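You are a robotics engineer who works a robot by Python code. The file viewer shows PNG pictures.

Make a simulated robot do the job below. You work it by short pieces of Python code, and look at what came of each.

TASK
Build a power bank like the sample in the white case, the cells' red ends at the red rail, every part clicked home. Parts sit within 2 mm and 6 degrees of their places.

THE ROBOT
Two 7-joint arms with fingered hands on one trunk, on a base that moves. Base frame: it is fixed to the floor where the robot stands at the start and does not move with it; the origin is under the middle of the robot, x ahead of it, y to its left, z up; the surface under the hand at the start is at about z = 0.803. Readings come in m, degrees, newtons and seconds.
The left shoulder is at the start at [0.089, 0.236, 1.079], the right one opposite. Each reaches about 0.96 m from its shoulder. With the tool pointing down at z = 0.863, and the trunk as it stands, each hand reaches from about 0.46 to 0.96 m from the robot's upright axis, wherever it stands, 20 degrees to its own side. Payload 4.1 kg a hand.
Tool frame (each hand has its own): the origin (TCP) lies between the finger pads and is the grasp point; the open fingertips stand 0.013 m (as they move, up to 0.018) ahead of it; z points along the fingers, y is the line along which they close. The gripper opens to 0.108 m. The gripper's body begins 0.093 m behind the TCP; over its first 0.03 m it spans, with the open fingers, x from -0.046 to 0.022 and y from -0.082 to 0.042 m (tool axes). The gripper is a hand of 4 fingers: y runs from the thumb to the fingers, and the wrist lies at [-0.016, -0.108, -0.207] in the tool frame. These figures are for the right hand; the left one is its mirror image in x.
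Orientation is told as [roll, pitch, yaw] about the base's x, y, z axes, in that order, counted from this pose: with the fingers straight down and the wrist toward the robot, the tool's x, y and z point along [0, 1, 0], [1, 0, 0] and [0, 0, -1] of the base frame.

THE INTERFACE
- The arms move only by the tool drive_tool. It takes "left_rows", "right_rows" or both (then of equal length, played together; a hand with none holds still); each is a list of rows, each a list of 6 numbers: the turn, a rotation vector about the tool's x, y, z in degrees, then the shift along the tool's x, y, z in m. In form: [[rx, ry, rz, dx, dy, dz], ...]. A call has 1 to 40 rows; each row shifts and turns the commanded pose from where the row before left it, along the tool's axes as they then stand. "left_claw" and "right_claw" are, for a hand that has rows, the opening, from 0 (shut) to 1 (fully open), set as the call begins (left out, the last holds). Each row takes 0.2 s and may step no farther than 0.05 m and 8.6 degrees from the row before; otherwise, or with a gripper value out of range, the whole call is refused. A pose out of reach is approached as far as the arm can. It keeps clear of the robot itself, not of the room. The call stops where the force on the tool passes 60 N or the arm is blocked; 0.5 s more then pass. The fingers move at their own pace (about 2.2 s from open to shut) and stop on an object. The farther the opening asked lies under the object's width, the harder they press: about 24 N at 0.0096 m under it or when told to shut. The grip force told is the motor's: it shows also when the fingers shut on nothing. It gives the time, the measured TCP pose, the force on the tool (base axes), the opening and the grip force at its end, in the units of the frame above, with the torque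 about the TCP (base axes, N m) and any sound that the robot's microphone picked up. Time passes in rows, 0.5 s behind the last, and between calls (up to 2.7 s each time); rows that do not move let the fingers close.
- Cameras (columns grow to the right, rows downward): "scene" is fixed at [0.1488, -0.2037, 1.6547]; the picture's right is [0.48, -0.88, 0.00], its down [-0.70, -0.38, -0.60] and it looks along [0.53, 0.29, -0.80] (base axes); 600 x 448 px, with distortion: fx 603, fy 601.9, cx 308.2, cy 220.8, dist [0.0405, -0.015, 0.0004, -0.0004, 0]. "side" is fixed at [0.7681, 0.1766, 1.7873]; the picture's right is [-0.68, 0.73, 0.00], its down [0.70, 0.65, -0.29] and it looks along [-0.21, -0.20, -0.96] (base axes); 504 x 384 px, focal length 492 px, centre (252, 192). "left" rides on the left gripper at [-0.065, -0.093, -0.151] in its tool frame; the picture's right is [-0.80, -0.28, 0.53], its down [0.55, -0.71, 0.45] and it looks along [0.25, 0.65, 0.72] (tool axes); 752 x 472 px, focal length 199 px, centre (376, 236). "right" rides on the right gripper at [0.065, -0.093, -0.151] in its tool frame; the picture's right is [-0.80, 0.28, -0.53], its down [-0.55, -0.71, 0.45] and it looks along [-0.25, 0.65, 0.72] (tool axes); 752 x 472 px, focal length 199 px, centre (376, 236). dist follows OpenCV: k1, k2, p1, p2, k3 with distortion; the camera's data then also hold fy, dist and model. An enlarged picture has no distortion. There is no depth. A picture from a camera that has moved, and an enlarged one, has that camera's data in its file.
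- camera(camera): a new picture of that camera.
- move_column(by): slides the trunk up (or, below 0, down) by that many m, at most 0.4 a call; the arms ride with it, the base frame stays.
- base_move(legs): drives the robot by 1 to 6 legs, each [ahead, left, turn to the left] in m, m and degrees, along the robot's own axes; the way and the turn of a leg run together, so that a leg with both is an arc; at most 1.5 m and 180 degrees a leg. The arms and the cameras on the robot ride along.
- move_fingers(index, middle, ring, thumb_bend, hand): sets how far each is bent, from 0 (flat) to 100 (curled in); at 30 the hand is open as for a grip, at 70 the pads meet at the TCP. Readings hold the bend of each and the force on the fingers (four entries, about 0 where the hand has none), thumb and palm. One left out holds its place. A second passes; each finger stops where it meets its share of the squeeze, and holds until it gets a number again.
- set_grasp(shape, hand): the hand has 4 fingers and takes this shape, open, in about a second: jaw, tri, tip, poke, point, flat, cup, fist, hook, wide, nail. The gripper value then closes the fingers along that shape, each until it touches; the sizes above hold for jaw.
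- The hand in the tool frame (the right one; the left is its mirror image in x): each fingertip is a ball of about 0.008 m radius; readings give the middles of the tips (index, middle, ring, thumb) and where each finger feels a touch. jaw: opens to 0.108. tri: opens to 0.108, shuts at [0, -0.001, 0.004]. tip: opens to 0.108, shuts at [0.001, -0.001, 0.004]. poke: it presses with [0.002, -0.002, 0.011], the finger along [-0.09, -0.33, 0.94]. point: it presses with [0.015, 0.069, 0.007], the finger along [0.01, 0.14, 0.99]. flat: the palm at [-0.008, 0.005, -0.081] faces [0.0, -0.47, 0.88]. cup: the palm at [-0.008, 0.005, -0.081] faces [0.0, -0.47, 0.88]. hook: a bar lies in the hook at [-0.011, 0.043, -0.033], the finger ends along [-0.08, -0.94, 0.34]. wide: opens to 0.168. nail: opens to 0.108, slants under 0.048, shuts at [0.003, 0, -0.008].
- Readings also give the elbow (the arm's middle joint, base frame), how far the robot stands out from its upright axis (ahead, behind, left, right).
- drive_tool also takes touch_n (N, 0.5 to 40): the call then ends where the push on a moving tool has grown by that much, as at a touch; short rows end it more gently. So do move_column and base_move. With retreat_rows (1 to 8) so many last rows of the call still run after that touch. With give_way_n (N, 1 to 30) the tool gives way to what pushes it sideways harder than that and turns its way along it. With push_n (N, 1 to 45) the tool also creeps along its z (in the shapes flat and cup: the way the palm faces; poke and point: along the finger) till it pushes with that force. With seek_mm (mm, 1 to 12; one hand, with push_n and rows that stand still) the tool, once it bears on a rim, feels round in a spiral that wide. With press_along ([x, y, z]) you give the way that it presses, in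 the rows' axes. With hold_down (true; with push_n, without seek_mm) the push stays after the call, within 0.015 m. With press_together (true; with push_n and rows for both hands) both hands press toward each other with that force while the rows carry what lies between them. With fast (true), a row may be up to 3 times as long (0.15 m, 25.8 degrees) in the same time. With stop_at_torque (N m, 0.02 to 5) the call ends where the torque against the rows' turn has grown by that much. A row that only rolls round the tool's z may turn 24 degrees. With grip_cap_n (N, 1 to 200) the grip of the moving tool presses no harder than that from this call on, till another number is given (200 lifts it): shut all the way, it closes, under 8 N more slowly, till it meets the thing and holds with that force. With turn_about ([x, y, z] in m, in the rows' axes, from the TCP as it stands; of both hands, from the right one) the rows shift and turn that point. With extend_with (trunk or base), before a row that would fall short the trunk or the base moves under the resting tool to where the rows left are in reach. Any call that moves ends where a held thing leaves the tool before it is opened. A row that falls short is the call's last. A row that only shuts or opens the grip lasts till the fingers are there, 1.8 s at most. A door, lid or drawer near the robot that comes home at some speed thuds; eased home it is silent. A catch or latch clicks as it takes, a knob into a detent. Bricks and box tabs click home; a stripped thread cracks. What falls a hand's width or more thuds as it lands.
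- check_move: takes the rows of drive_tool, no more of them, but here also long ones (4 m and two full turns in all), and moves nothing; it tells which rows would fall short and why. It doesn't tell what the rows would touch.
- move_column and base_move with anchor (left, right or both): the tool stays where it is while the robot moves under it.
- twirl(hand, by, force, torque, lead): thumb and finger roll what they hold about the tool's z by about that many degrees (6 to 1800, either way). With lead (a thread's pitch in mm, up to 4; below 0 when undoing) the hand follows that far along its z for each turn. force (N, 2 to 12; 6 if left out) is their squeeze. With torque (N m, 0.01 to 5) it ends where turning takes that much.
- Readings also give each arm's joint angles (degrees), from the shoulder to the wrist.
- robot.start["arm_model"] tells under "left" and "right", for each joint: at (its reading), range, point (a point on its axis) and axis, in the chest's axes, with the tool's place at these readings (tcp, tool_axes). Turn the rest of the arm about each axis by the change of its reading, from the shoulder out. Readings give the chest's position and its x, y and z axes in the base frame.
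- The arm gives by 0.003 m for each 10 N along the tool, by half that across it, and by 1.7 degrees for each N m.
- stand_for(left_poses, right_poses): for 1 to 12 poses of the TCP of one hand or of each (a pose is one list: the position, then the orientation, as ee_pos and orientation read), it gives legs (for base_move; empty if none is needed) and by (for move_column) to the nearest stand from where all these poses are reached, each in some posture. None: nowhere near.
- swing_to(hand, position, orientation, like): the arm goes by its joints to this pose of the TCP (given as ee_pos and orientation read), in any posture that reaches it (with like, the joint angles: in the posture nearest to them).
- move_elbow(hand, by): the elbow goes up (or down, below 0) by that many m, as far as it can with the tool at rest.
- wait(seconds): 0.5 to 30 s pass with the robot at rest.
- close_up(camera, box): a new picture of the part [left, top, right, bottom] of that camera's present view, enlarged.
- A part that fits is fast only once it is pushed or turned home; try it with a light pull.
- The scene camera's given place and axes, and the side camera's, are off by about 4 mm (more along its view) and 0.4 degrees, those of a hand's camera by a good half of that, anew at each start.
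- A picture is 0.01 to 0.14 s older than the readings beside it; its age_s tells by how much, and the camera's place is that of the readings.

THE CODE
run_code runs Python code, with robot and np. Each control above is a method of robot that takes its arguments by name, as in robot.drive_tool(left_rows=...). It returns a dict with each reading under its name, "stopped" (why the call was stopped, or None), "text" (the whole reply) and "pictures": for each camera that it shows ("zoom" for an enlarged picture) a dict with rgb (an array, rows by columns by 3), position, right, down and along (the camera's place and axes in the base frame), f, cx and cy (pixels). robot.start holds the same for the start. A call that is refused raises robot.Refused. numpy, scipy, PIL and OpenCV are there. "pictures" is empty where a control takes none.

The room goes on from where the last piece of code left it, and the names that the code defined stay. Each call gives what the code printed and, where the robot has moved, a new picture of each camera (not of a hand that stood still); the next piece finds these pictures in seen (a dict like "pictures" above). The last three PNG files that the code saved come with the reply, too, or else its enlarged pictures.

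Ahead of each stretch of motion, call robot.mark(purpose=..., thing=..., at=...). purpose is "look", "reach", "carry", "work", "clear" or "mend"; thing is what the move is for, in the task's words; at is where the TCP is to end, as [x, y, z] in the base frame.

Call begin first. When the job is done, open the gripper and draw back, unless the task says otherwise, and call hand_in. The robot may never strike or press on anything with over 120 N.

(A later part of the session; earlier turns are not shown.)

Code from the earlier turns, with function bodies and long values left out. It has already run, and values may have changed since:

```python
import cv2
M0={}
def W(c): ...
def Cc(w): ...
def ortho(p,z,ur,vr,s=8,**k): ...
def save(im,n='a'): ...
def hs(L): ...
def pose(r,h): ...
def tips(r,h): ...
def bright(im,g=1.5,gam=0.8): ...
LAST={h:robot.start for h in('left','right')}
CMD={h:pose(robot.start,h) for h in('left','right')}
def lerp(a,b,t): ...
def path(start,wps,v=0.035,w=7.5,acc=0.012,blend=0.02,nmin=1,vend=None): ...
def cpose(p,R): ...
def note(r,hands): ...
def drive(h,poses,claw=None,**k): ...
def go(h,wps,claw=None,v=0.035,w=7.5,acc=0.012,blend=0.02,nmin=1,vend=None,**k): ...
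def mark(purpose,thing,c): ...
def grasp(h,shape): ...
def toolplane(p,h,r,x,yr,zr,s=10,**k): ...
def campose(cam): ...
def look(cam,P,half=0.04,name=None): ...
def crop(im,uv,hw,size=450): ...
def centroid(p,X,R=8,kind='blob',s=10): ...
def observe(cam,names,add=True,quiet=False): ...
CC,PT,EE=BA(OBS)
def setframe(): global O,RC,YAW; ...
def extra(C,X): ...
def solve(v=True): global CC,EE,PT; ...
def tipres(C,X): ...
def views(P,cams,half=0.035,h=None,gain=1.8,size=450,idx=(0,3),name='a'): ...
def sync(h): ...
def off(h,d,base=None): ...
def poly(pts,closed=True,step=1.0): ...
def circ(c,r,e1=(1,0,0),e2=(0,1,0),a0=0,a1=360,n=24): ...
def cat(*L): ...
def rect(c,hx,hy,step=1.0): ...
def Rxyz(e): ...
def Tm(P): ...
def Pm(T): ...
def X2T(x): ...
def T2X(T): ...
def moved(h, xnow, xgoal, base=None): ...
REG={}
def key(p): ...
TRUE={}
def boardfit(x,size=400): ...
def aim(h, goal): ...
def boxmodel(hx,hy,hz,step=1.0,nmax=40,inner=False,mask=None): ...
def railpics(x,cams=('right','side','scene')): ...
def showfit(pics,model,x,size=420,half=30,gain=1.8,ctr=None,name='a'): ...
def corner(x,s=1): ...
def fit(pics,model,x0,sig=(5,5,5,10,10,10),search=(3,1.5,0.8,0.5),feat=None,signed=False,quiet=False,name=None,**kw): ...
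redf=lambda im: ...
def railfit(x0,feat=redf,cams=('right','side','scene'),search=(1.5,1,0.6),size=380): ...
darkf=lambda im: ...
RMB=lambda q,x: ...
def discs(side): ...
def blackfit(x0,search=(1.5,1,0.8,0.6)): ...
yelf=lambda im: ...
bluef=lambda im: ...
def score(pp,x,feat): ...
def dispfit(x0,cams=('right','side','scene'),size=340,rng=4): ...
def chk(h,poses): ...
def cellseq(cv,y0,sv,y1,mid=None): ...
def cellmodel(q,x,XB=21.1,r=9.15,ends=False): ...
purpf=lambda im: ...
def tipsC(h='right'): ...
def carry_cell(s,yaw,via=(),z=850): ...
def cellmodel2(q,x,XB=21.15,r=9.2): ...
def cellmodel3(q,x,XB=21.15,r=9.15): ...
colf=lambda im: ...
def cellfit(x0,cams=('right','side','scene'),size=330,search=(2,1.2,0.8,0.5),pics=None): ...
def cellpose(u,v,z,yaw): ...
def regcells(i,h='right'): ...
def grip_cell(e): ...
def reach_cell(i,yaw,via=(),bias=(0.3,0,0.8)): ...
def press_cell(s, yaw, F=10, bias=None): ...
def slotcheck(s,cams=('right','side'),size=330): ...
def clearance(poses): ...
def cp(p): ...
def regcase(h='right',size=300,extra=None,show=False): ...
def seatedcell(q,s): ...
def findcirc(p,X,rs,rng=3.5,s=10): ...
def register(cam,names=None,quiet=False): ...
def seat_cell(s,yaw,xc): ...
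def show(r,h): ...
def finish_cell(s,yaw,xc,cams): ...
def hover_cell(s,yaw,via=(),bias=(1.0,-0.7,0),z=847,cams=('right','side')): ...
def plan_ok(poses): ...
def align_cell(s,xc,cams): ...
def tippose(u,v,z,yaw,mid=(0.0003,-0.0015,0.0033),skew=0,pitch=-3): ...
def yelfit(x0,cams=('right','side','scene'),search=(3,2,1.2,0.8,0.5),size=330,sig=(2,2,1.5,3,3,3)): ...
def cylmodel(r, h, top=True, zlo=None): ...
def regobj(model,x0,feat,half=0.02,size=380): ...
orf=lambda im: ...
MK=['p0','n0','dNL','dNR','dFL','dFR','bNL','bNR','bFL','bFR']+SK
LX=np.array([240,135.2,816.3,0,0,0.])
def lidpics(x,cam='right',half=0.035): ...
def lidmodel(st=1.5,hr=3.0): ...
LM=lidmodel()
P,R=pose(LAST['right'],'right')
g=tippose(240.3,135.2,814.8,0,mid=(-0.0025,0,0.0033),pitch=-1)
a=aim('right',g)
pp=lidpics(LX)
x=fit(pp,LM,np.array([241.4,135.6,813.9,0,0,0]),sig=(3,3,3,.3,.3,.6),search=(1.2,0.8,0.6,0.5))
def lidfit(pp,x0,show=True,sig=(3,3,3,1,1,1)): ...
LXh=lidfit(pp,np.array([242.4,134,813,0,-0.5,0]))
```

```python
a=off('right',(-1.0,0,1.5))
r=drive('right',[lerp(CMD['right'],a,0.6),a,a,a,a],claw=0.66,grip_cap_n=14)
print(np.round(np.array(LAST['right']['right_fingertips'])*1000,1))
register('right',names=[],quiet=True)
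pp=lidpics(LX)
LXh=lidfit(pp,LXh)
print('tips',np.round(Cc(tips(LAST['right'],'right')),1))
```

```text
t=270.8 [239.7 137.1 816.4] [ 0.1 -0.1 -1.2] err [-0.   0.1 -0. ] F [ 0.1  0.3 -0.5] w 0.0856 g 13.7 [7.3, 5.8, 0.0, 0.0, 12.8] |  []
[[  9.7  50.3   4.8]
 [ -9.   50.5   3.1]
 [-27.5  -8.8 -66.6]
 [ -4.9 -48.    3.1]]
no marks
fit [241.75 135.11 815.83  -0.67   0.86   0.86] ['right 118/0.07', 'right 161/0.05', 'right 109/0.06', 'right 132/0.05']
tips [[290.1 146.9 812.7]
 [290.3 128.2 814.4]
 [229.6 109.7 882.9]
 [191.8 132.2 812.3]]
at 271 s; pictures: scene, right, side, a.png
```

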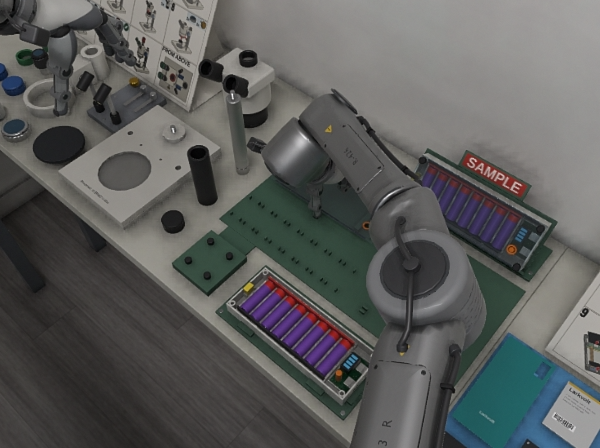

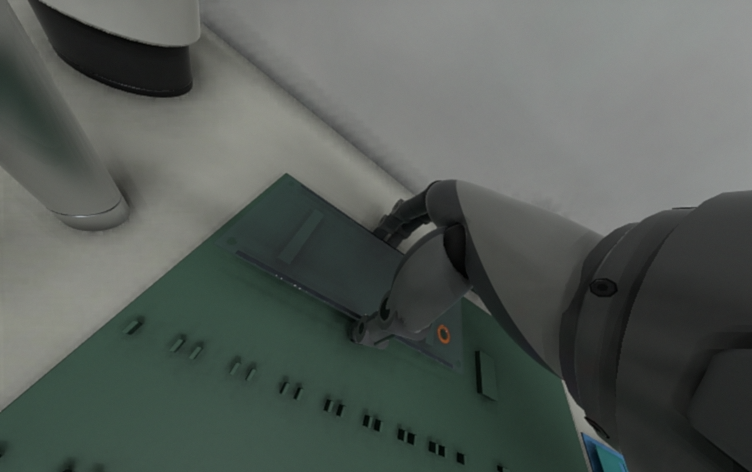

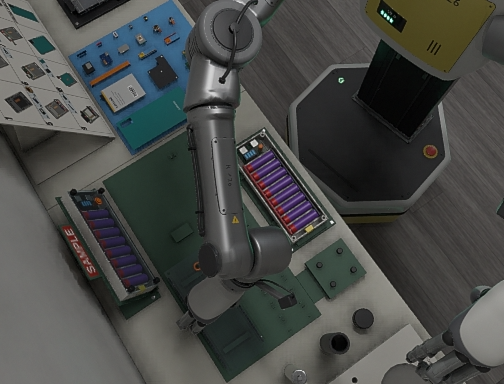

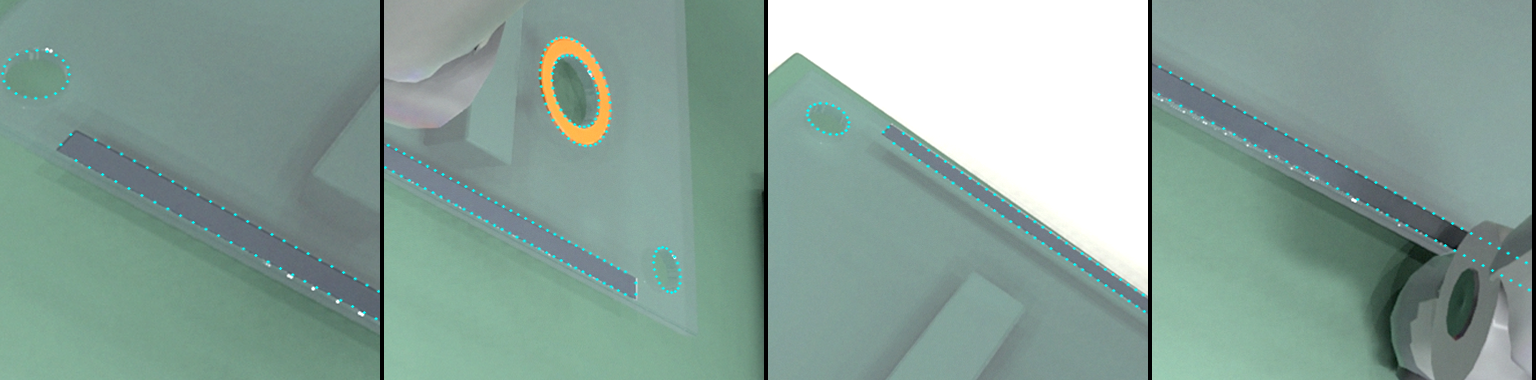

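```python
meas=pose(LAST['right'],'right')
hov=moved('right',LXh,[0.8,-0.5,846,0,0,0],base=meas)
wps=[off('right',(0,0,45)),off('right',(20,10,22),hov),hov]
ps=path(CMD['right'],wps,v=0.03,acc=0.008,blend=0.03); print(len(ps),plan_ok(ps),clearance(ps),cpose(*hov))
mark('carry','lid',Cc(hov[0])-[0,0,14])
Lrel=np.linalg.inv(Tm(meas))@X2T(LXh)
r=go('right',wps,v=0.03,acc=0.008,blend=0.03)
print('T2X' in globals())
register('right',names=['dNL','dNR','dFL','dFR','s0','s1','s2','s3'])
```

```text
every row is in reach
15 True [69. 80.] (array([ -1.2,   1.5, 846.6]), array([-0.8,  0.5, -2.1]))
t=274.3 [ -1.9  -0.1 845.8] [-0.6  0.8 -2.1] err [-0.7 -1.7 -0.8] F [ 0.7 -0.5 -1.2] w 0.0844 g 13.5 [7.0, 5.6, 0.0, 0.0, 12.6] |  []
True
reg dNL dNR drop [] rms 0.00 true [ -3.1   0.1 845.3] [-0.6  0.8 -2. ] true-read [-1.14  0.27 -0.5 ]
at 274 s; pictures: scene, right, side, 1089_zoom.png, 1090_zoom.png, 1091_zoom.png
```

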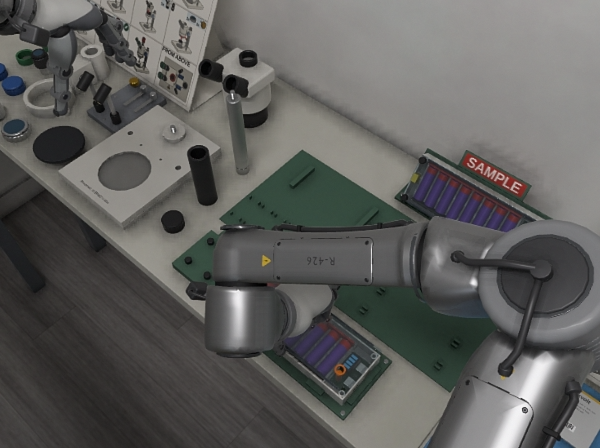

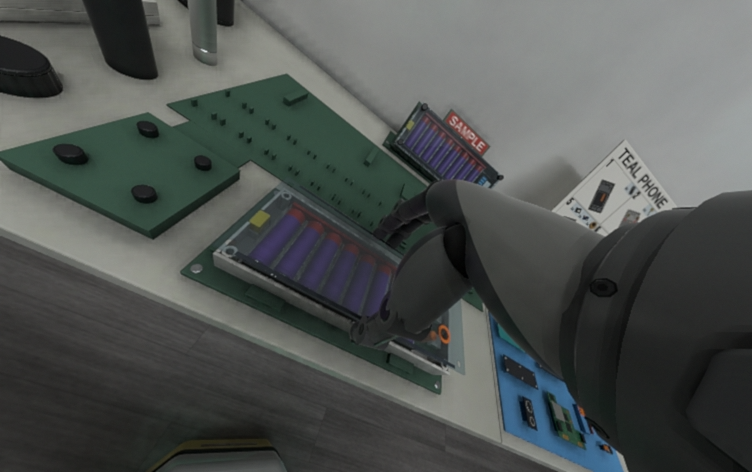

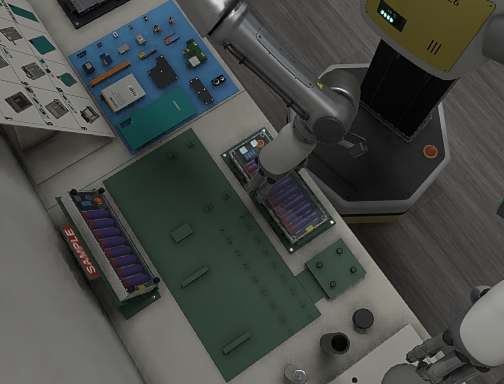

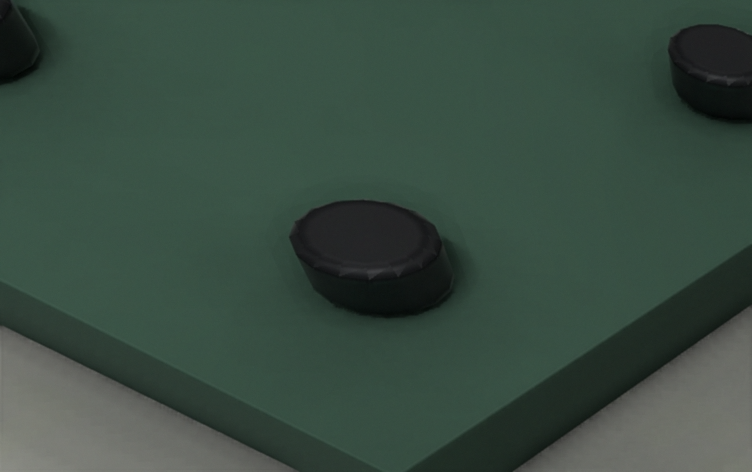

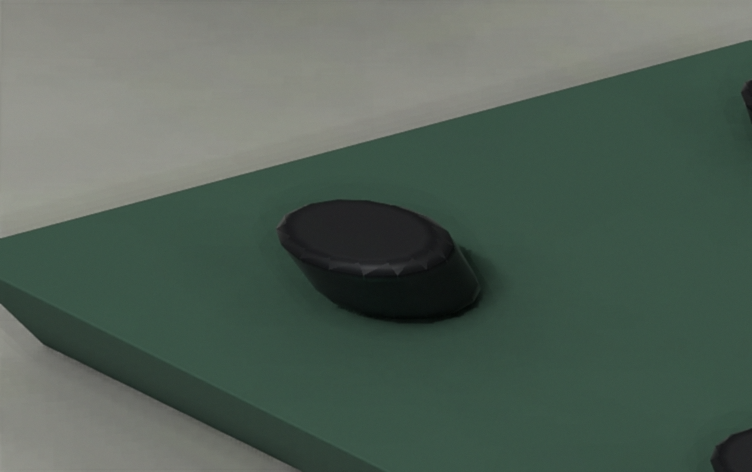

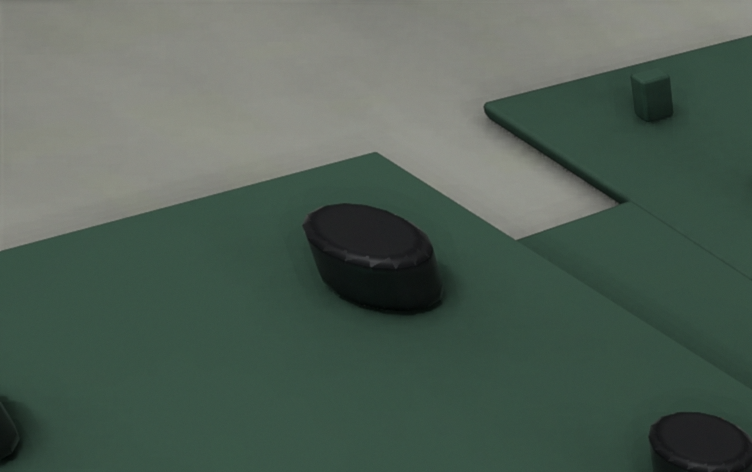

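```python
x0=T2X(Tm(TRUE['right'])@Lrel); print(np.round(x0,2))
pp=lidpics(x0)
xh=lidfit(pp,x0)
ps_=[look('scene',W((-10,-85,843)),0.045),look('side',W((0,80,843)),0.045),look('side',W((10,-85,843)),0.045)]
xf=fit(ps_,LM,xh,sig=(3,3,1,1,1,1),search=(1.5,1,0.7,0.5))
showfit(ps_,LM,xf,500,48,gain=1.8,name='b')
```

```text
[ -1.06  -1.88 844.73   0.24   0.01   0.19]
fit [ -0.64  -0.92 846.31   0.31   0.85   0.4 ] ['right 109/0.06', 'right 165/0.08', 'right 127/0.08', 'right 124/0.04']
fit [ -0.83  -0.98 847.19   0.78   0.81   0.47] ['scene 197/0.17', 'side 119/0.47', 'side 84/0.39']
at 274 s; pictures: a.png, b.png
```

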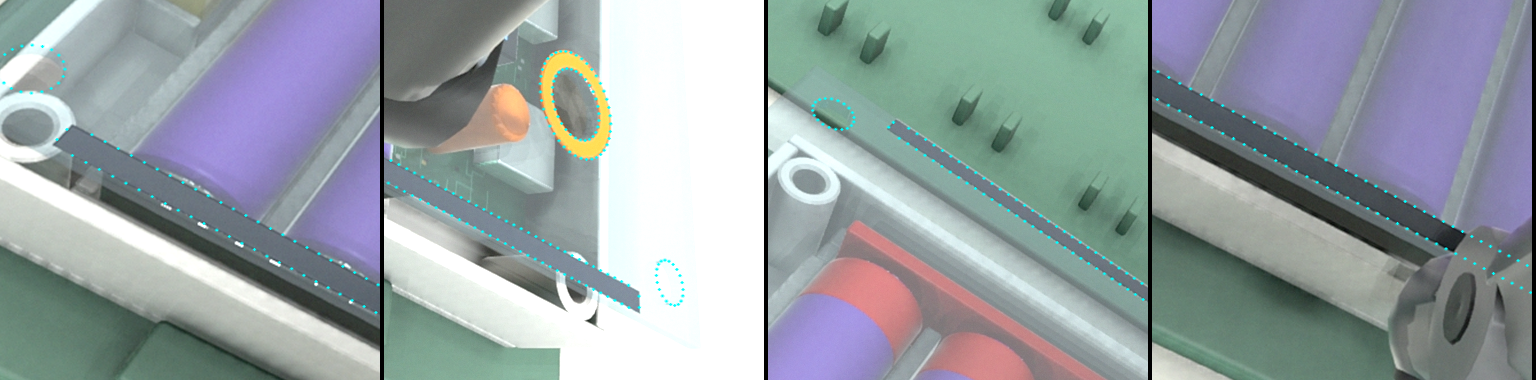

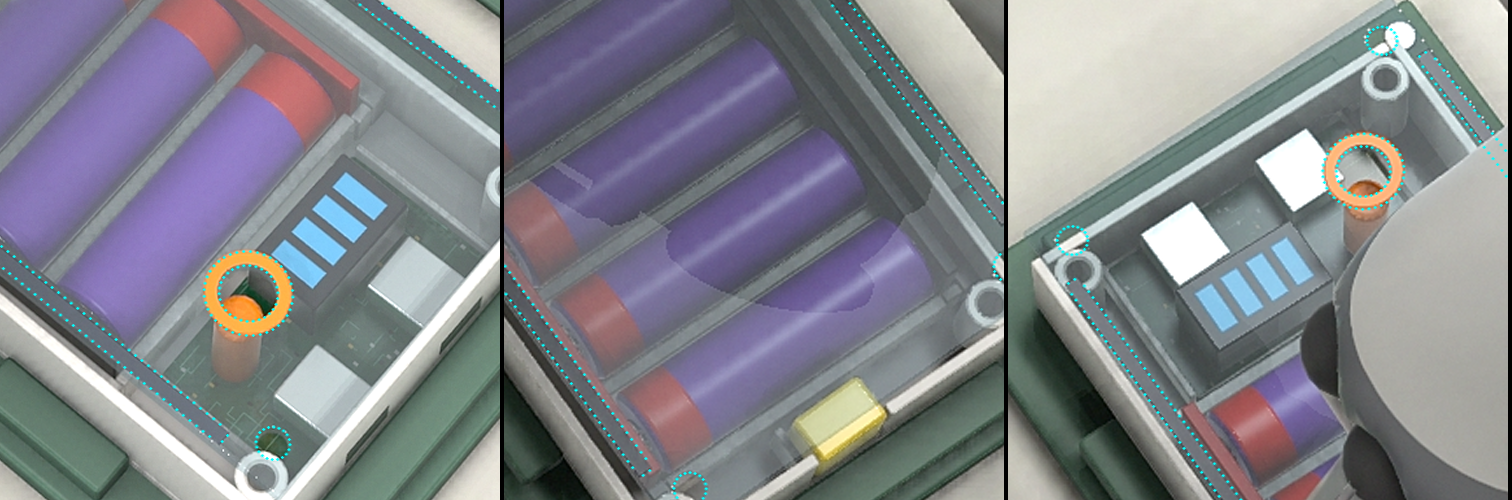

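```python
xn=(xh+xf)/2
a=moved('right',xn,[0,0.1,838.0,0,0,0])
r=go('right',[off('right',(0,0,4),a),a],v=0.004,acc=0.003,blend=0.003,touch_n=4)
def lidnow(x0):
    register('right',names=['dNL','dNR','dFL','dFR','bNL','bFL','bNR'])
    pp=lidpics(x0); xh=lidfit(pp,x0,show=False)
    ps_=[look('scene',W((-10,-85,x0[2])),0.045),look('side',W((0,80,x0[2])),0.045),look('side',W((10,-85,x0[2])),0.045)]
    xf=fit(ps_,LM,xh,sig=(3,3,1,1,1,1),search=(1.2,0.8,0.6,0.5))
    xa=fit(ps_+pp,LM,xh,sig=(3,3,1,1,1,1),search=(0.8,0.6,0.5))
    print('ring',np.round(Rxyz(xa[3:])@[-18,-88.2,0]+xa[:3],2))
    c=W((-18,-88,x0[2]-2))
    views(c,('right','scene','side'),0.02,gain=1.5,size=400)
    return xa
xn=lidnow(np.array([0,0,838,0,0,0.]))
```

```text
t=276.3 [  1.   3. 837.] [-1.  -0.1 -3.1] err [ 1.5  0.4 -0.8] F [ 0.3 -0.6  0.8] w 0.0818 g 13.7 [7.2, 5.3, 0.1, 0.0, 13.4] |  []
reg dNL dNR bNL bFL drop [] rms 0.08 true [ -0.7   3.7 836.9] [-1.  -0.  -3.2] true-read [-1.73  0.69 -0.15]
fit [ -0.01   1.29 837.61  -0.67  -0.15  -0.02] ['right 113/0.07', 'right 149/0.12', 'right 107/0.09', 'right 126/0.05']
fit [ -0.25   0.98 836.68  -0.64   1.12   0.2 ] ['scene 165/0.26', 'side 227/0.06', 'side 161/0.17']
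fit [ -0.06   0.98 837.63  -0.34   0.13   0.14] ['scene 166/0.24', 'side 228/0.11', 'side 145/0.19', 'right 109/0.08', 'right 143/0.12', 'right 105/0.08', 'right 122/0.05']
ring [-17.85 -87.26 838.19]
at 276 s; pictures: scene, right, side, a.png
```

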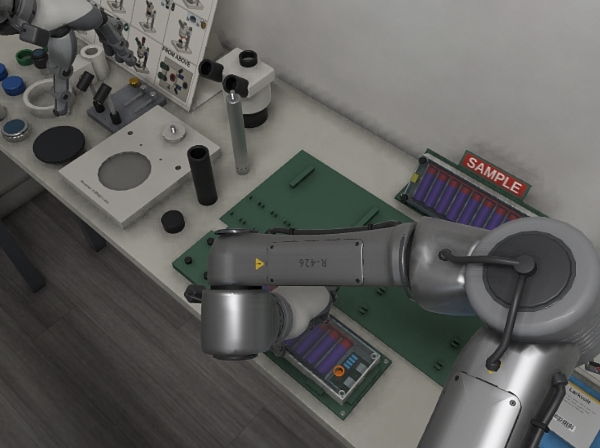

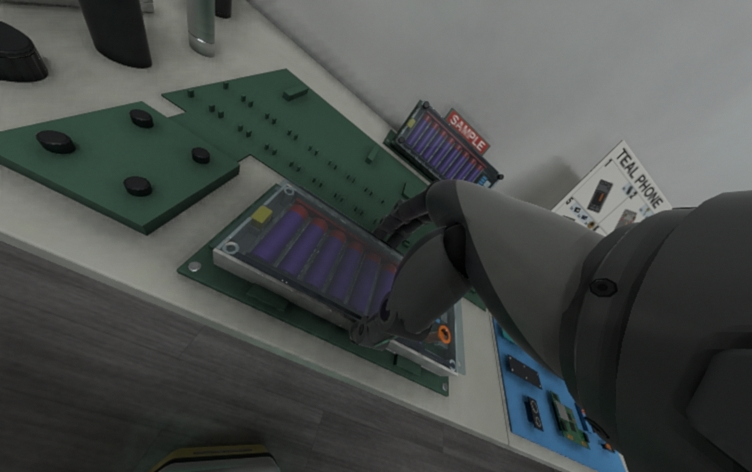

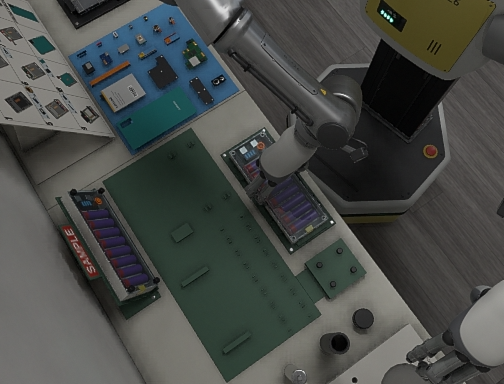

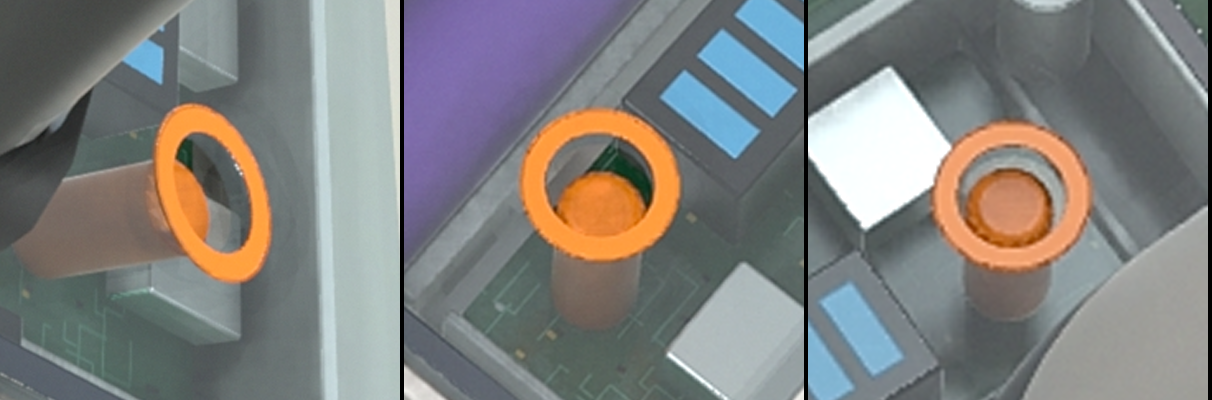

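```python
mark('work','lid',Cc(CMD['right'][0])+[0,-1,-5.5])
a=off('right',(-0.1,-1.0,-0.6))
r=drive('right',[lerp(CMD['right'],a,0.6),a]+[off('right',(0,0,-z),a) for z in np.arange(0.8,9.5,1.1)],touch_n=9)
print('snap' in r['text'])
xn=lidnow(np.array([0,0,832.5,0,0,0.]))
```

```text
t=279.2 [  0.2   2.  831.2] [-0.9 -0.1 -3.1] err [0.8 0.4 2.5] F [-1.1 -0.2  2.5] w 0.0832 g 13.9 [6.1, 5.5, 0.0, 0.0, 12.2] | stopped in row 10 (right hand): the force on the tool changed by as much as was asked; the []
False
reg dNR bNL bFL bNR drop ['dNL'] rms 0.12 true [ -0.4   3.2 830.5] [-0.9  0.1 -3.1] true-read [-0.61  1.19 -0.78]
fit [ -0.27   0.43 833.09  -0.32  -0.47   0.3 ] ['right 106/0.06', 'right 158/0.07', 'right 126/0.09', 'right 124/0.04']
fit [ -0.01  -0.08 833.32  -0.05  -0.26   0.24] ['scene 217/0.10', 'side 204/0.15', 'side 117/0.30']
fit [ -0.09  -0.04 832.78  -0.32  -0.6    0.31] ['scene 232/0.13', 'side 183/0.22', 'side 113/0.34', 'right 107/0.06', 'right 159/0.08', 'right 118/0.08', 'right 124/0.04']
ring [-17.61 -88.34 833.09]
at 279 s; pictures: scene, right, side, a.png
```

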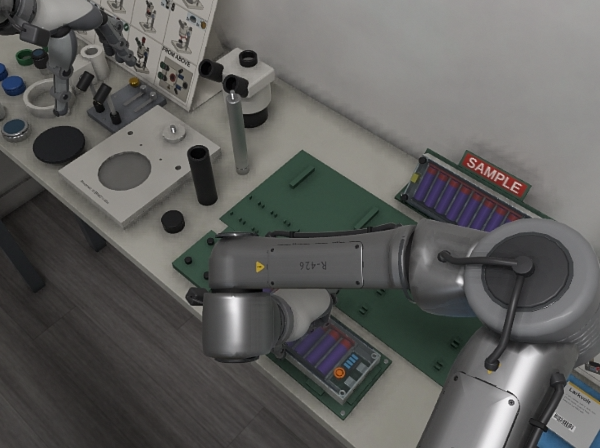

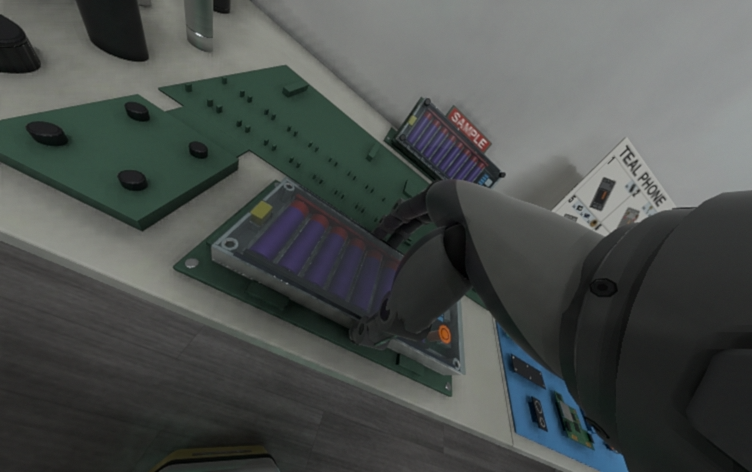

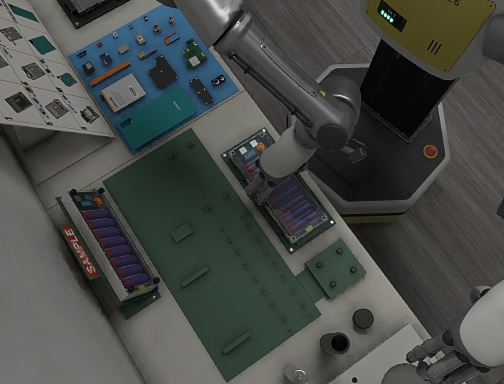

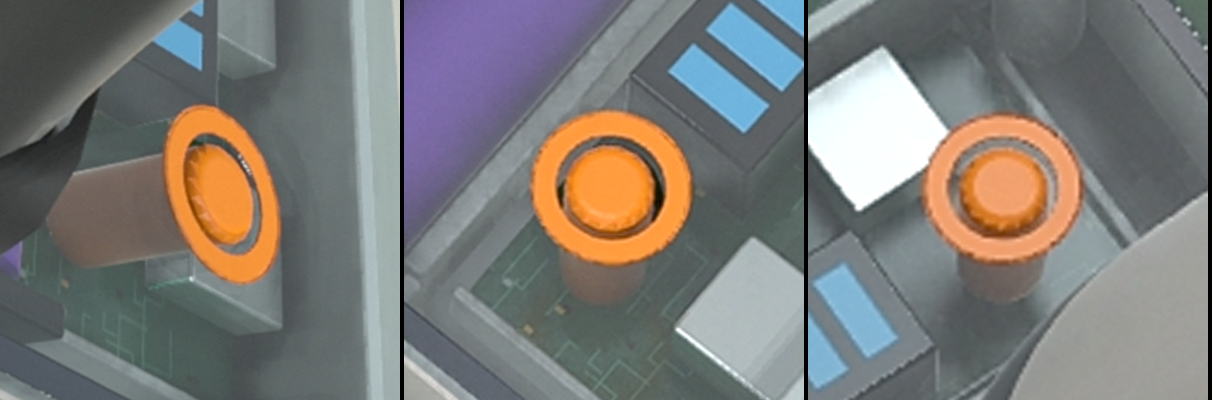

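```python
sync('right')
mark('work','lid',(0,0,845))
g=tippose(0.8,0.5,846.5,0,mid=(-0.0025,0,0.0035),pitch=-1.0)
r=drive('right',[off('right',(0,0,0.3)),off('right',(0,0,1)),off('right',(0,0,8)),lerp(off('right',(0,0,17)),g,0.6),g],claw=0.93)
r=drive('right',[CMD['right'],off('right',(0,0,-0.5))]+[off('right',(0,0,-z)) for z in np.arange(1.6,16,1.4)],claw=0.6,touch_n=22)
print('snap' in r['text']); print(np.round(np.array(LAST['right']['right_fingertips'])*1000,1))
xn=lidnow(np.array([0,0,832.5,0,0,0.]))
```

```text
t=281.5 [ -0.4   1.7 848.9] [-0.   0.3 -1. ] err [-1.1 -1.3 -1.1] F [-0.   0.5 -1.3] w 0.1008 g 0.0 [0.0, 0.0, 0.1, 0.1, 0.1] |  []
t=285.8 [  2.5   2.5 842.2] [-0.2  0.2 -1.6] err [ 1.7 -0.5  7.8] F [-3.5 -0.1  4.4] w 0.0652 g 5.3 [1.2, 2.3, 0.0, 0.0, 5.9] | stopped in row 13 (right hand): the force on the tool changed by as much as was asked; the ['heard: snap']
True
[[  8.6  38.4   5.4]
 [ -8.9  39.4   3.7]
 [-27.1  -5.4 -70.1]
 [ -3.8 -42.1   3. ]]
reg dNR bNL bFL bNR drop ['dNL'] rms 0.12 true [  2.6   3.7 841.7] [-0.2  0.3 -1.7] true-read [ 0.13  1.22 -0.56]
fit [  0.07   0.12 831.83  -0.13  -0.34   0.38] ['right 115/0.05', 'right 158/0.07', 'right 130/0.04', 'right 127/0.03']
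fit [  0.32  -0.09 832.18  -0.2   -0.16   0.23] ['scene 223/0.10', 'side 194/0.21', 'side 113/0.30']
fit [  0.22   0.06 831.65  -0.26  -0.55   0.37] ['scene 232/0.14', 'side 140/0.28', 'side 92/0.38', 'right 119/0.05', 'right 150/0.09', 'right 130/0.06', 'right 124/0.04']
ring [-17.22 -88.25 831.88]
at 286 s; pictures: scene, right, side, a.png
```

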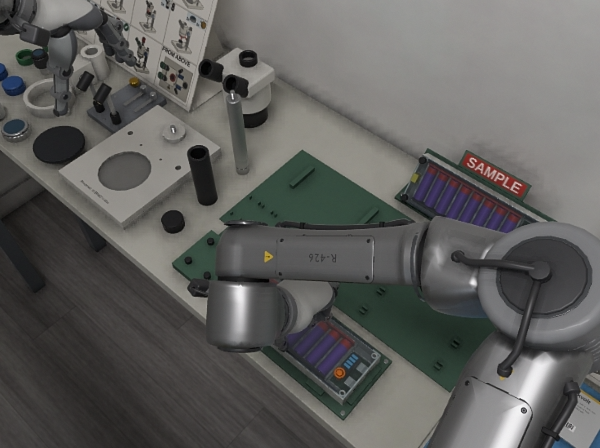

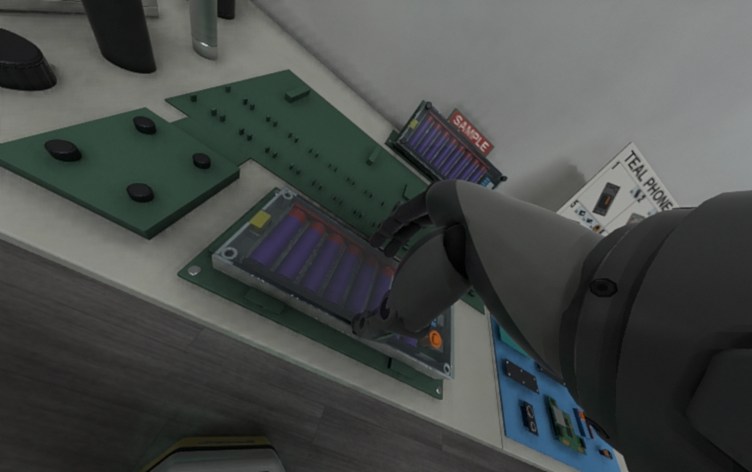

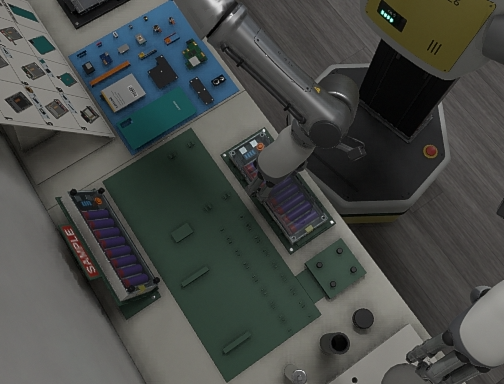

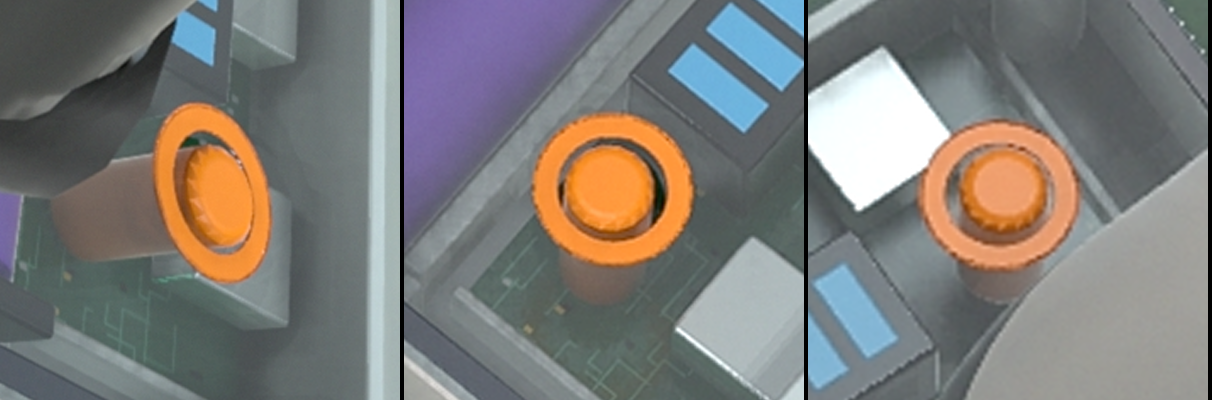

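```python
for n in ('s0','s1','s3'):
    c=Cc(PT[n])
    pp=[look(cam,PT[n],0.02) for cam in ('right','scene','side')]
    best=[]
    for h in (7,8,9,10,11):
        import io,contextlib
        s=io.StringIO()
        with contextlib.redirect_stdout(s): x=fit(pp,cylmodel(5.75,h),np.r_[c,0,0,0],sig=(1,1,1,.01,.01,.01),search=(1.5,1,0.6))
        print(n,h,s.getvalue(),end='')
pp=[look(cam,PT['s1'],0.02) for cam in ('right','scene','side')]
showfit(pp,cylmodel(5.75,9),np.r_[Cc(PT['s1']),0,0,0],450,16,gain=3,ctr=[Cc(PT['s1'])-[0,0,4]]*3)
```

```text
s0 7 fit [ 22.9  179.46 824.52   0.     0.    -0.  ] ['right 33/0.12', 'scene 0/9.00', 'side 12/0.58']
s0 8 fit [ 22.89 179.44 824.57   0.     0.     0.  ] ['right 35/0.11', 'scene 0/9.00', 'side 13/0.47']
s0 9 fit [ 23.02 179.52 824.54   0.     0.     0.  ] ['right 39/0.15', 'scene 0/9.00', 'side 16/0.24']
s0 10 fit [ 24.95 179.99 823.03   0.    -0.     0.  ] ['right 16/0.17', 'scene 0/9.00', 'side 45/0.12']
s0 11 fit [ 24.98 179.99 823.44   0.    -0.    -0.  ] ['right 15/0.18', 'scene 0/9.00', 'side 46/0.09']
s1 7 fit [-25.06 179.91 822.81  -0.    -0.     0.  ] ['right 20/0.20', 'scene 28/0.12', 'side 26/0.18']
s1 8 fit [-25.04 179.93 822.75  -0.    -0.     0.  ] ['right 20/0.23', 'scene 38/0.09', 'side 36/0.18']
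s1 9 fit [-25.   179.98 822.95   0.    -0.     0.  ] ['right 22/0.19', 'scene 40/0.13', 'side 44/0.14']
s1 10 fit [-25.03 179.93 823.     0.    -0.     0.  ] ['right 19/0.28', 'scene 36/0.12', 'side 46/0.10']
s1 11 fit [-25.04 179.92 822.99  -0.    -0.    -0.  ] ['right 19/0.11', 'scene 36/0.10', 'side 46/0.12']
s3 7 fit [ 24.8  224.83 822.55  -0.    -0.    -0.  ] ['right 9/0.37', 'scene 29/0.15', 'side 21/0.30']
s3 8 fit [ 24.85 224.8  822.57  -0.    -0.    -0.  ] ['right 5/0.43', 'scene 44/0.07', 'side 24/0.22']
s3 9 fit [ 24.93 224.89 823.16  -0.    -0.     0.  ] ['right 11/0.39', 'scene 39/0.09', 'side 32/0.20']
s3 10 fit [ 25.1  225.09 823.72  -0.    -0.    -0.  ] ['right 8/0.47', 'scene 35/0.12', 'side 32/0.14']
s3 11 fit [ 24.95 224.96 823.3   -0.    -0.     0.  ] ['right 6/0.45', 'scene 24/0.35', 'side 46/0.19']
at 286 s; pictures: a.png
```

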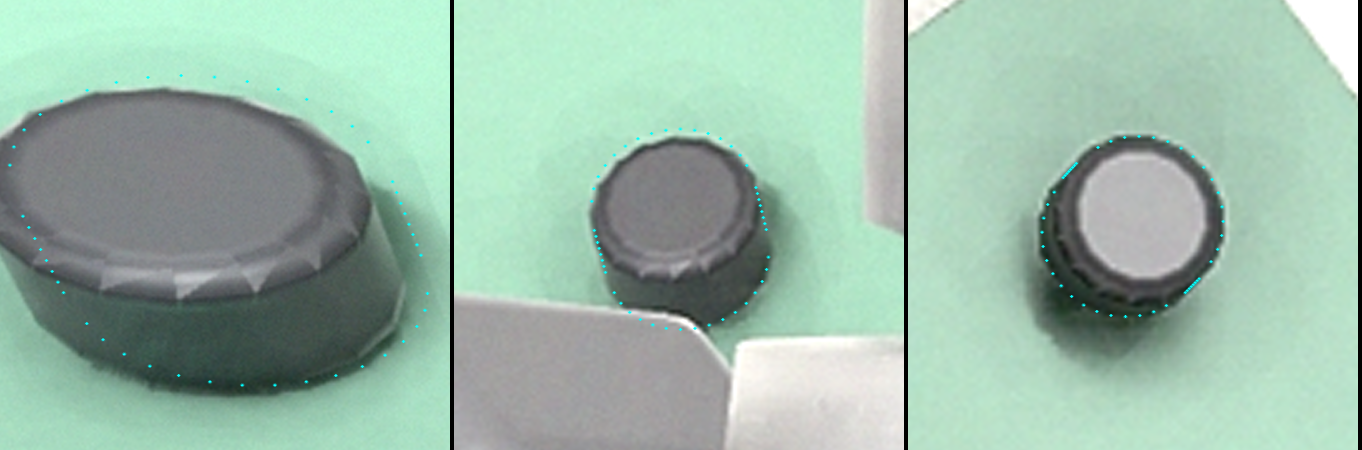

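```python
pp=[look(cam,W((0,202,813)),0.075) for cam in ('scene','side','right')]
save(hs([bright(ortho(p,813.5,(-60,60),(140,265),4),2.0) for p in pp]),'a')
print([k for k in M0], type(M0['scene']))
S=[look('side',W((352,12,850)),0.03),look('scene',W((352,12,850)),0.03),look('right',W((352,12,850)),0.03)]
save(hs([cv2.resize(bright(p['rgb'],2),(600,int(600*p['rgb'].shape[0]/p['rgb'].shape[1]))) for p in S]),'b')
```

```text
['scene', 'side', 'right', 'left'] <class 'dict'>
at 286 s; pictures: a.png, b.png
```

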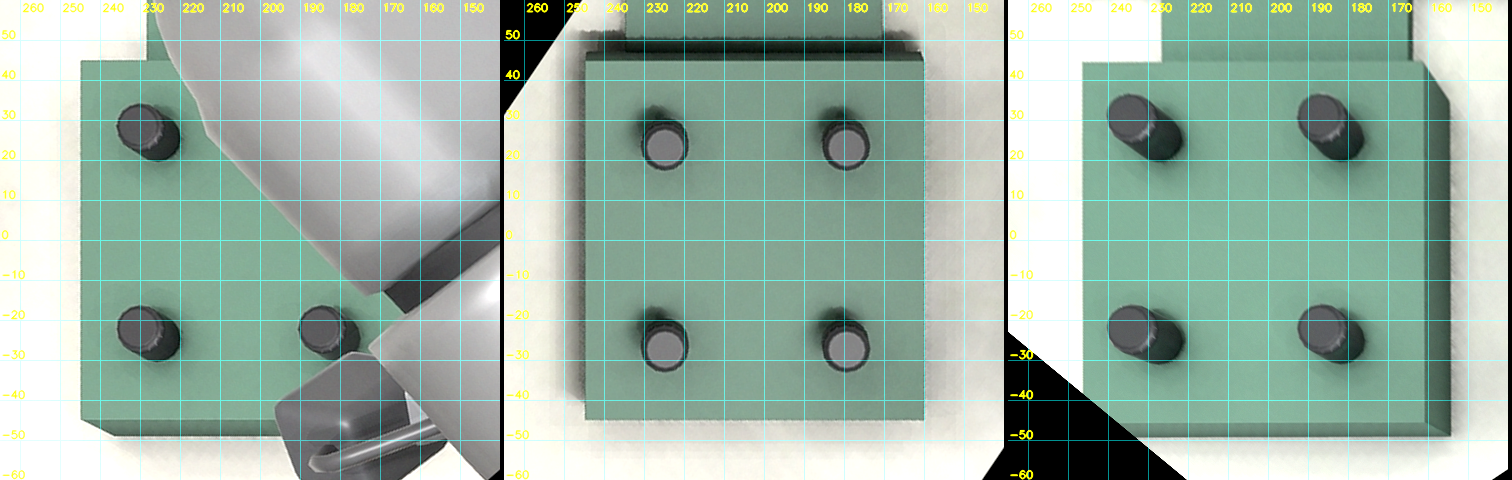

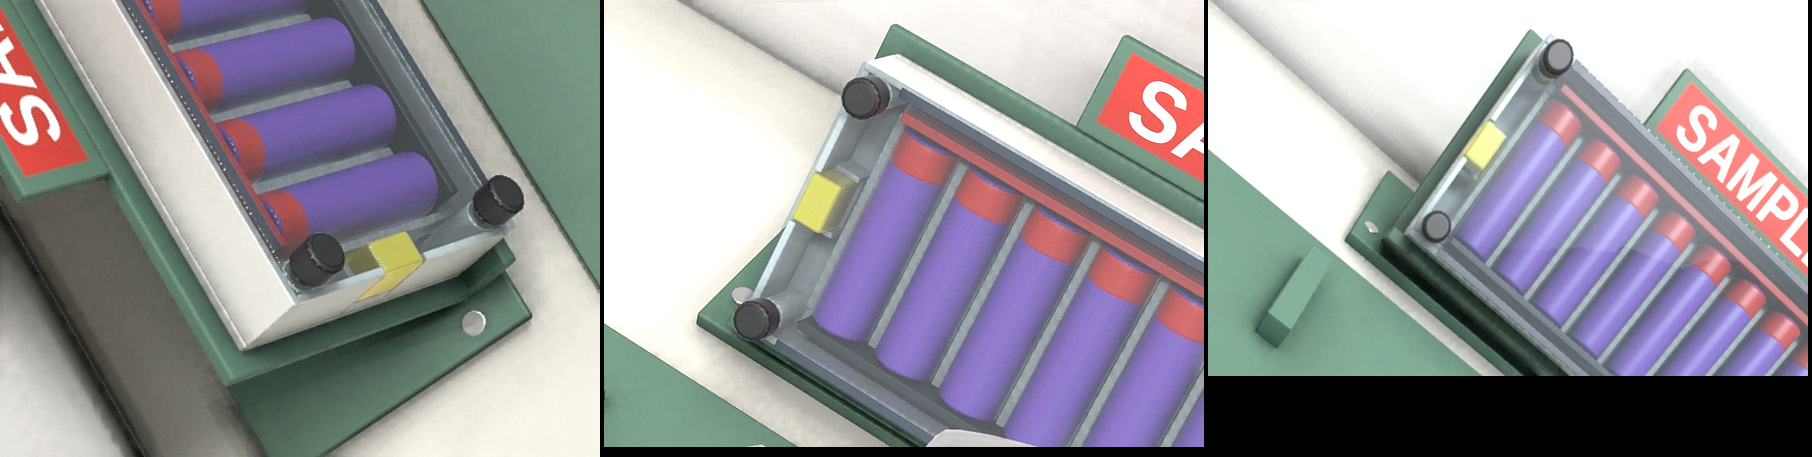

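```python
sync('right')
hov=tippose(25,180,856,0)
mark('reach','pin',Cc(tippose(25,180,821.5,0)[0]))
r=go('right',[off('right',(0,0,18)),hov],blend=0.015,claw=0.8)
grasp('right','tip')
g=tippose(25,180,835,0)
r=drive('right',[lerp(CMD['right'],g,t) for t in (0.05,0.15,0.3,0.5,0.7,0.85,0.96,1)],claw=0.24)
print(np.round(np.array(LAST['right']['right_fingertips'])*1000,1))
PINH=cylmodel(6.0,10)
def pinhead(q,x):
    r=5.95;h=10
    c=(Cc(q['position'])-x[:3])@Rxyz(x[3:]); d=np.hypot(c[0],c[1]); a=np.degrees(np.arctan2(c[1],c[0])); L=[]
    if d>r*1.5:
        b=np.degrees(np.arccos(r/d)); L=[poly([(r*np.cos(t),r*np.sin(t),-1.5),(r*np.cos(t),r*np.sin(t),-h+1.5)],False,0.6) for t in np.radians([a-b,a+b])]
    L.append(circ((0,0,-0.45),r-0.35,a0=a+100,a1=a+266,n=20)); L.append(circ((0,0,-h+0.45),r-0.35,a0=a-80,a1=a+86,n=20))
    return cat(*L)
MK=[m for m in MK if m[0]!='s']
register('right',names=['dNL','dFL','bNL','bFL','s1','s2','s3'])
x0=np.r_[Cc(PT['s0']),0,0,0]
t=regobj(pinhead,x0,darkf)
```

```text
t=288.1 [ 25.3 177.8 859.2] [ 0.1 -0.2 -2.3] err [-1.  -1.9 -0.1] F [ 0.1  0.1 -0.6] w 0.0851 g 0.2 [0.0, 0.0, 0.0, 0.1, 0.0] |  []
t=289.0 [ 25.3 177.6 858.8] [ 0.1 -0.1 -2.3] err [-1.  -2.1 -0.5] F [ 0.3  0.4 -0.6] w 0.105 g 0.1 [0.0, 0.0, 0.0, 0.1, 0.0] |  []
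t=291.1 [ 24.8 181.2 838.1] [ 0.2 -0.1 -2.3] err [-1.5  1.5 -0.2] F [ 0.5 -1.   0. ] w 0.0254 g 0.1 [0.0, 0.0, 0.0, 0.0, 0.1] |  []
[[  0.   18.7   4.1]
 [ -9.2  -4.  -50.3]
 [-27.2  -7.5 -59.7]
 [ -0.5 -22.2   3.3]]
reg dNL s1 s2 s3 drop ['bNL'] rms 0.04 true [ 24.2 181.3 838.7] [ 0.1 -0.1 -2.3] true-read [-0.6   0.2   0.55]
fit [ 24.09 179.28 823.65  -0.     0.     0.  ] ['right 12/0.26']
tips [[43.9, 182.1, 835.3], [3.0, 181.6, 834.5]] mid [ 23.4 181.8 834.9]
at 291 s; pictures: scene, right, side, a.png
```

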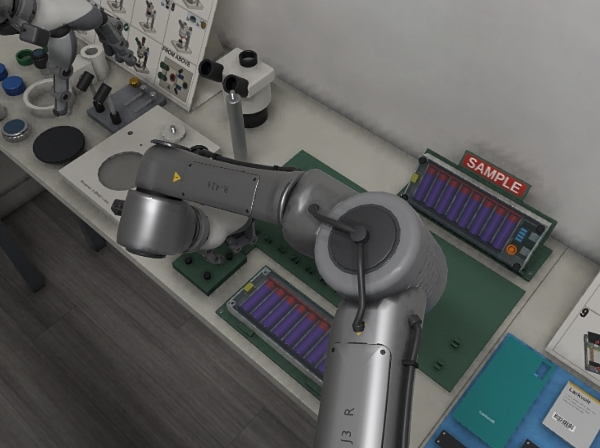

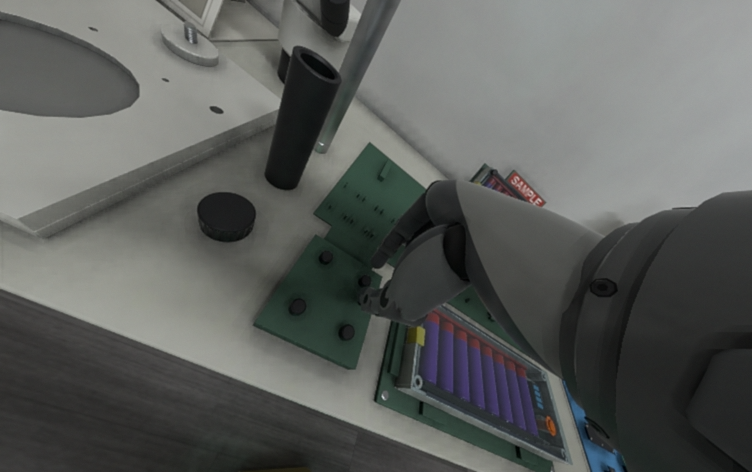

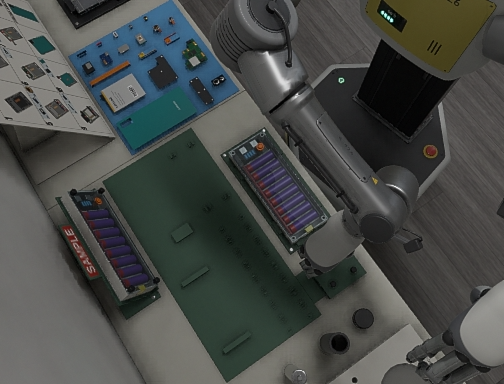

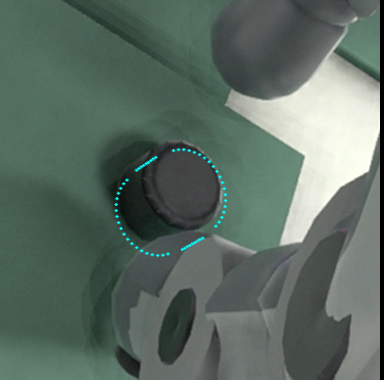

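```python
def ngf(im): return -200*(im[...,1]-0.5*(im[...,0]+im[...,2]))/(im.sum(2)/3+15)
register('right',names=['dNL','dFL','bNL','s1','s2','s3'])
for n in ('s0','s1','s2','s3'):
    p=look('right',PT[n],0.02); x0=np.r_[Cc(PT[n]),0,0,0]
    x=fit([p],pinhead,x0,sig=(2,2,0.01,.01,.01,0.01),search=(2,1.5,1,0.6),feat=ngf,signed=True)
    print(n,findcirc(p,PT[n],(4.5,)),findcirc(p,PT[n],(4.7,)))
    if n=='s0': showfit([p],pinhead,x,500,16,gain=3,ctr=[x[:3]-[0,0,4]])
print(tipsC())
```

```text
reg dNL s1 s2 s3 drop ['bNL'] rms 0.04 true [ 24.2 181.3 838.7] [ 0.1 -0.1 -2.3] true-read [-0.6   0.19  0.52]
fit [ 24.98 180.07 823.65  -0.     0.    -0.  ] ['right 31/0.07']
s0 (array([ 25.27275384, 179.81877173, 823.64921145]), 0.6) (array([ 25.02275384, 179.86877173, 823.64921145]), 0.8)
fit [-24.75 179.99 823.64  -0.    -0.    -0.  ] ['right 41/0.08']
s1 (array([-25.00308295, 180.03714241, 823.64414745]), 1.0) (array([-24.87808295, 179.61214241, 823.64414745]), 0.85)
fit [-24.62 224.97 823.61   0.    -0.     0.  ] ['right 46/0.09']
s2 (array([-24.93628457, 224.88573406, 823.61136655]), 1.0) (array([-24.26128457, 224.91073406, 823.61136655]), 0.7)
fit [ 25.25 224.88 823.47  -0.    -0.     0.  ] ['right 40/0.13']
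s3 (array([ 24.98440547, 224.89973214, 823.4724785 ]), 0.925) (array([ 25.33440547, 224.79973214, 823.4724785 ]), 0.775)
[[ 43.  181.4 835.3]
 [  2.1 180.8 834.5]]
at 291 s; pictures: a.png
```

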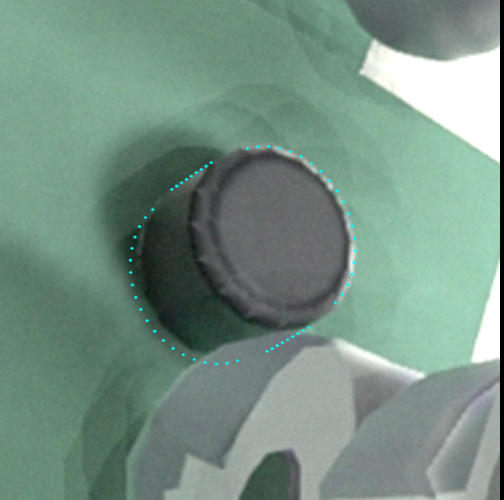

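```python
def pinhead(q,x,h=9.0):
    r=5.9
    c=(Cc(q['position'])-x[:3])@Rxyz(x[3:]); d=np.hypot(c[0],c[1]); a=np.degrees(np.arctan2(c[1],c[0])); L=[]
    if d>r*1.5:
        b=np.degrees(np.arccos(r/d)); L=[poly([(r*np.cos(t),r*np.sin(t),-1.5),(r*np.cos(t),r*np.sin(t),-h+1.5)],False,0.6) for t in np.radians([a-b,a+b])]
    L.append(circ((0,0,-0.45),r-0.35,a0=a+100,a1=a+266,n=20)); L.append(circ((0,0,-h+0.45),r-0.35,a0=a-80,a1=a+86,n=20))
    return cat(*L)
t=tipsC().mean(0); d=np.array([25,180,821.6])-t; print(d)
a=off('right',d)
r=go('right',[off('right',(0,0,7),a),a],v=0.006,acc=0.003,blend=0.004,touch_n=3,claw=0.19)
register('right',names=['dNL','dFL','bNL','s1','s2','s3'])
print(tipsC(),tipsC().mean(0)); print(np.round(np.array(LAST['right']['right_fingertips'])*1000,1))
views(PT['s0'],('right','scene','side'),0.025,gain=2.5)
```

```text
[  2.45  -1.1  -13.3 ]
t=292.6 [ 26.2 177.3 826.5] [-0.  -0.1 -2.3] err [-2.6 -1.3  1.5] F [0.9 0.3 3.9] w 0.0219 g 0.1 [0.1, 0.0, 0.1, 0.0, 2.7] | stopped in row 4 (right hand): the force on the tool changed by as much as was asked; the  []
reg dNL bNL s1 s2 drop [] rms 0.21 true [ 25.8 176.6 826.7] [-0.1 -0.1 -2.3] true-read [-0.37 -0.7   0.14]
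[[ 43.7 177.3 823.9]
 [  7.8 175.5 823.6]] [ 25.75 176.4  823.75]
[[  0.8  17.8   3.5]
 [ -9.6  -4.4 -51. ]
 [-27.1  -7.1 -59.6]
 [ -1.1 -18.1   2.3]]
at 293 s; pictures: scene, right, side, a.png
```

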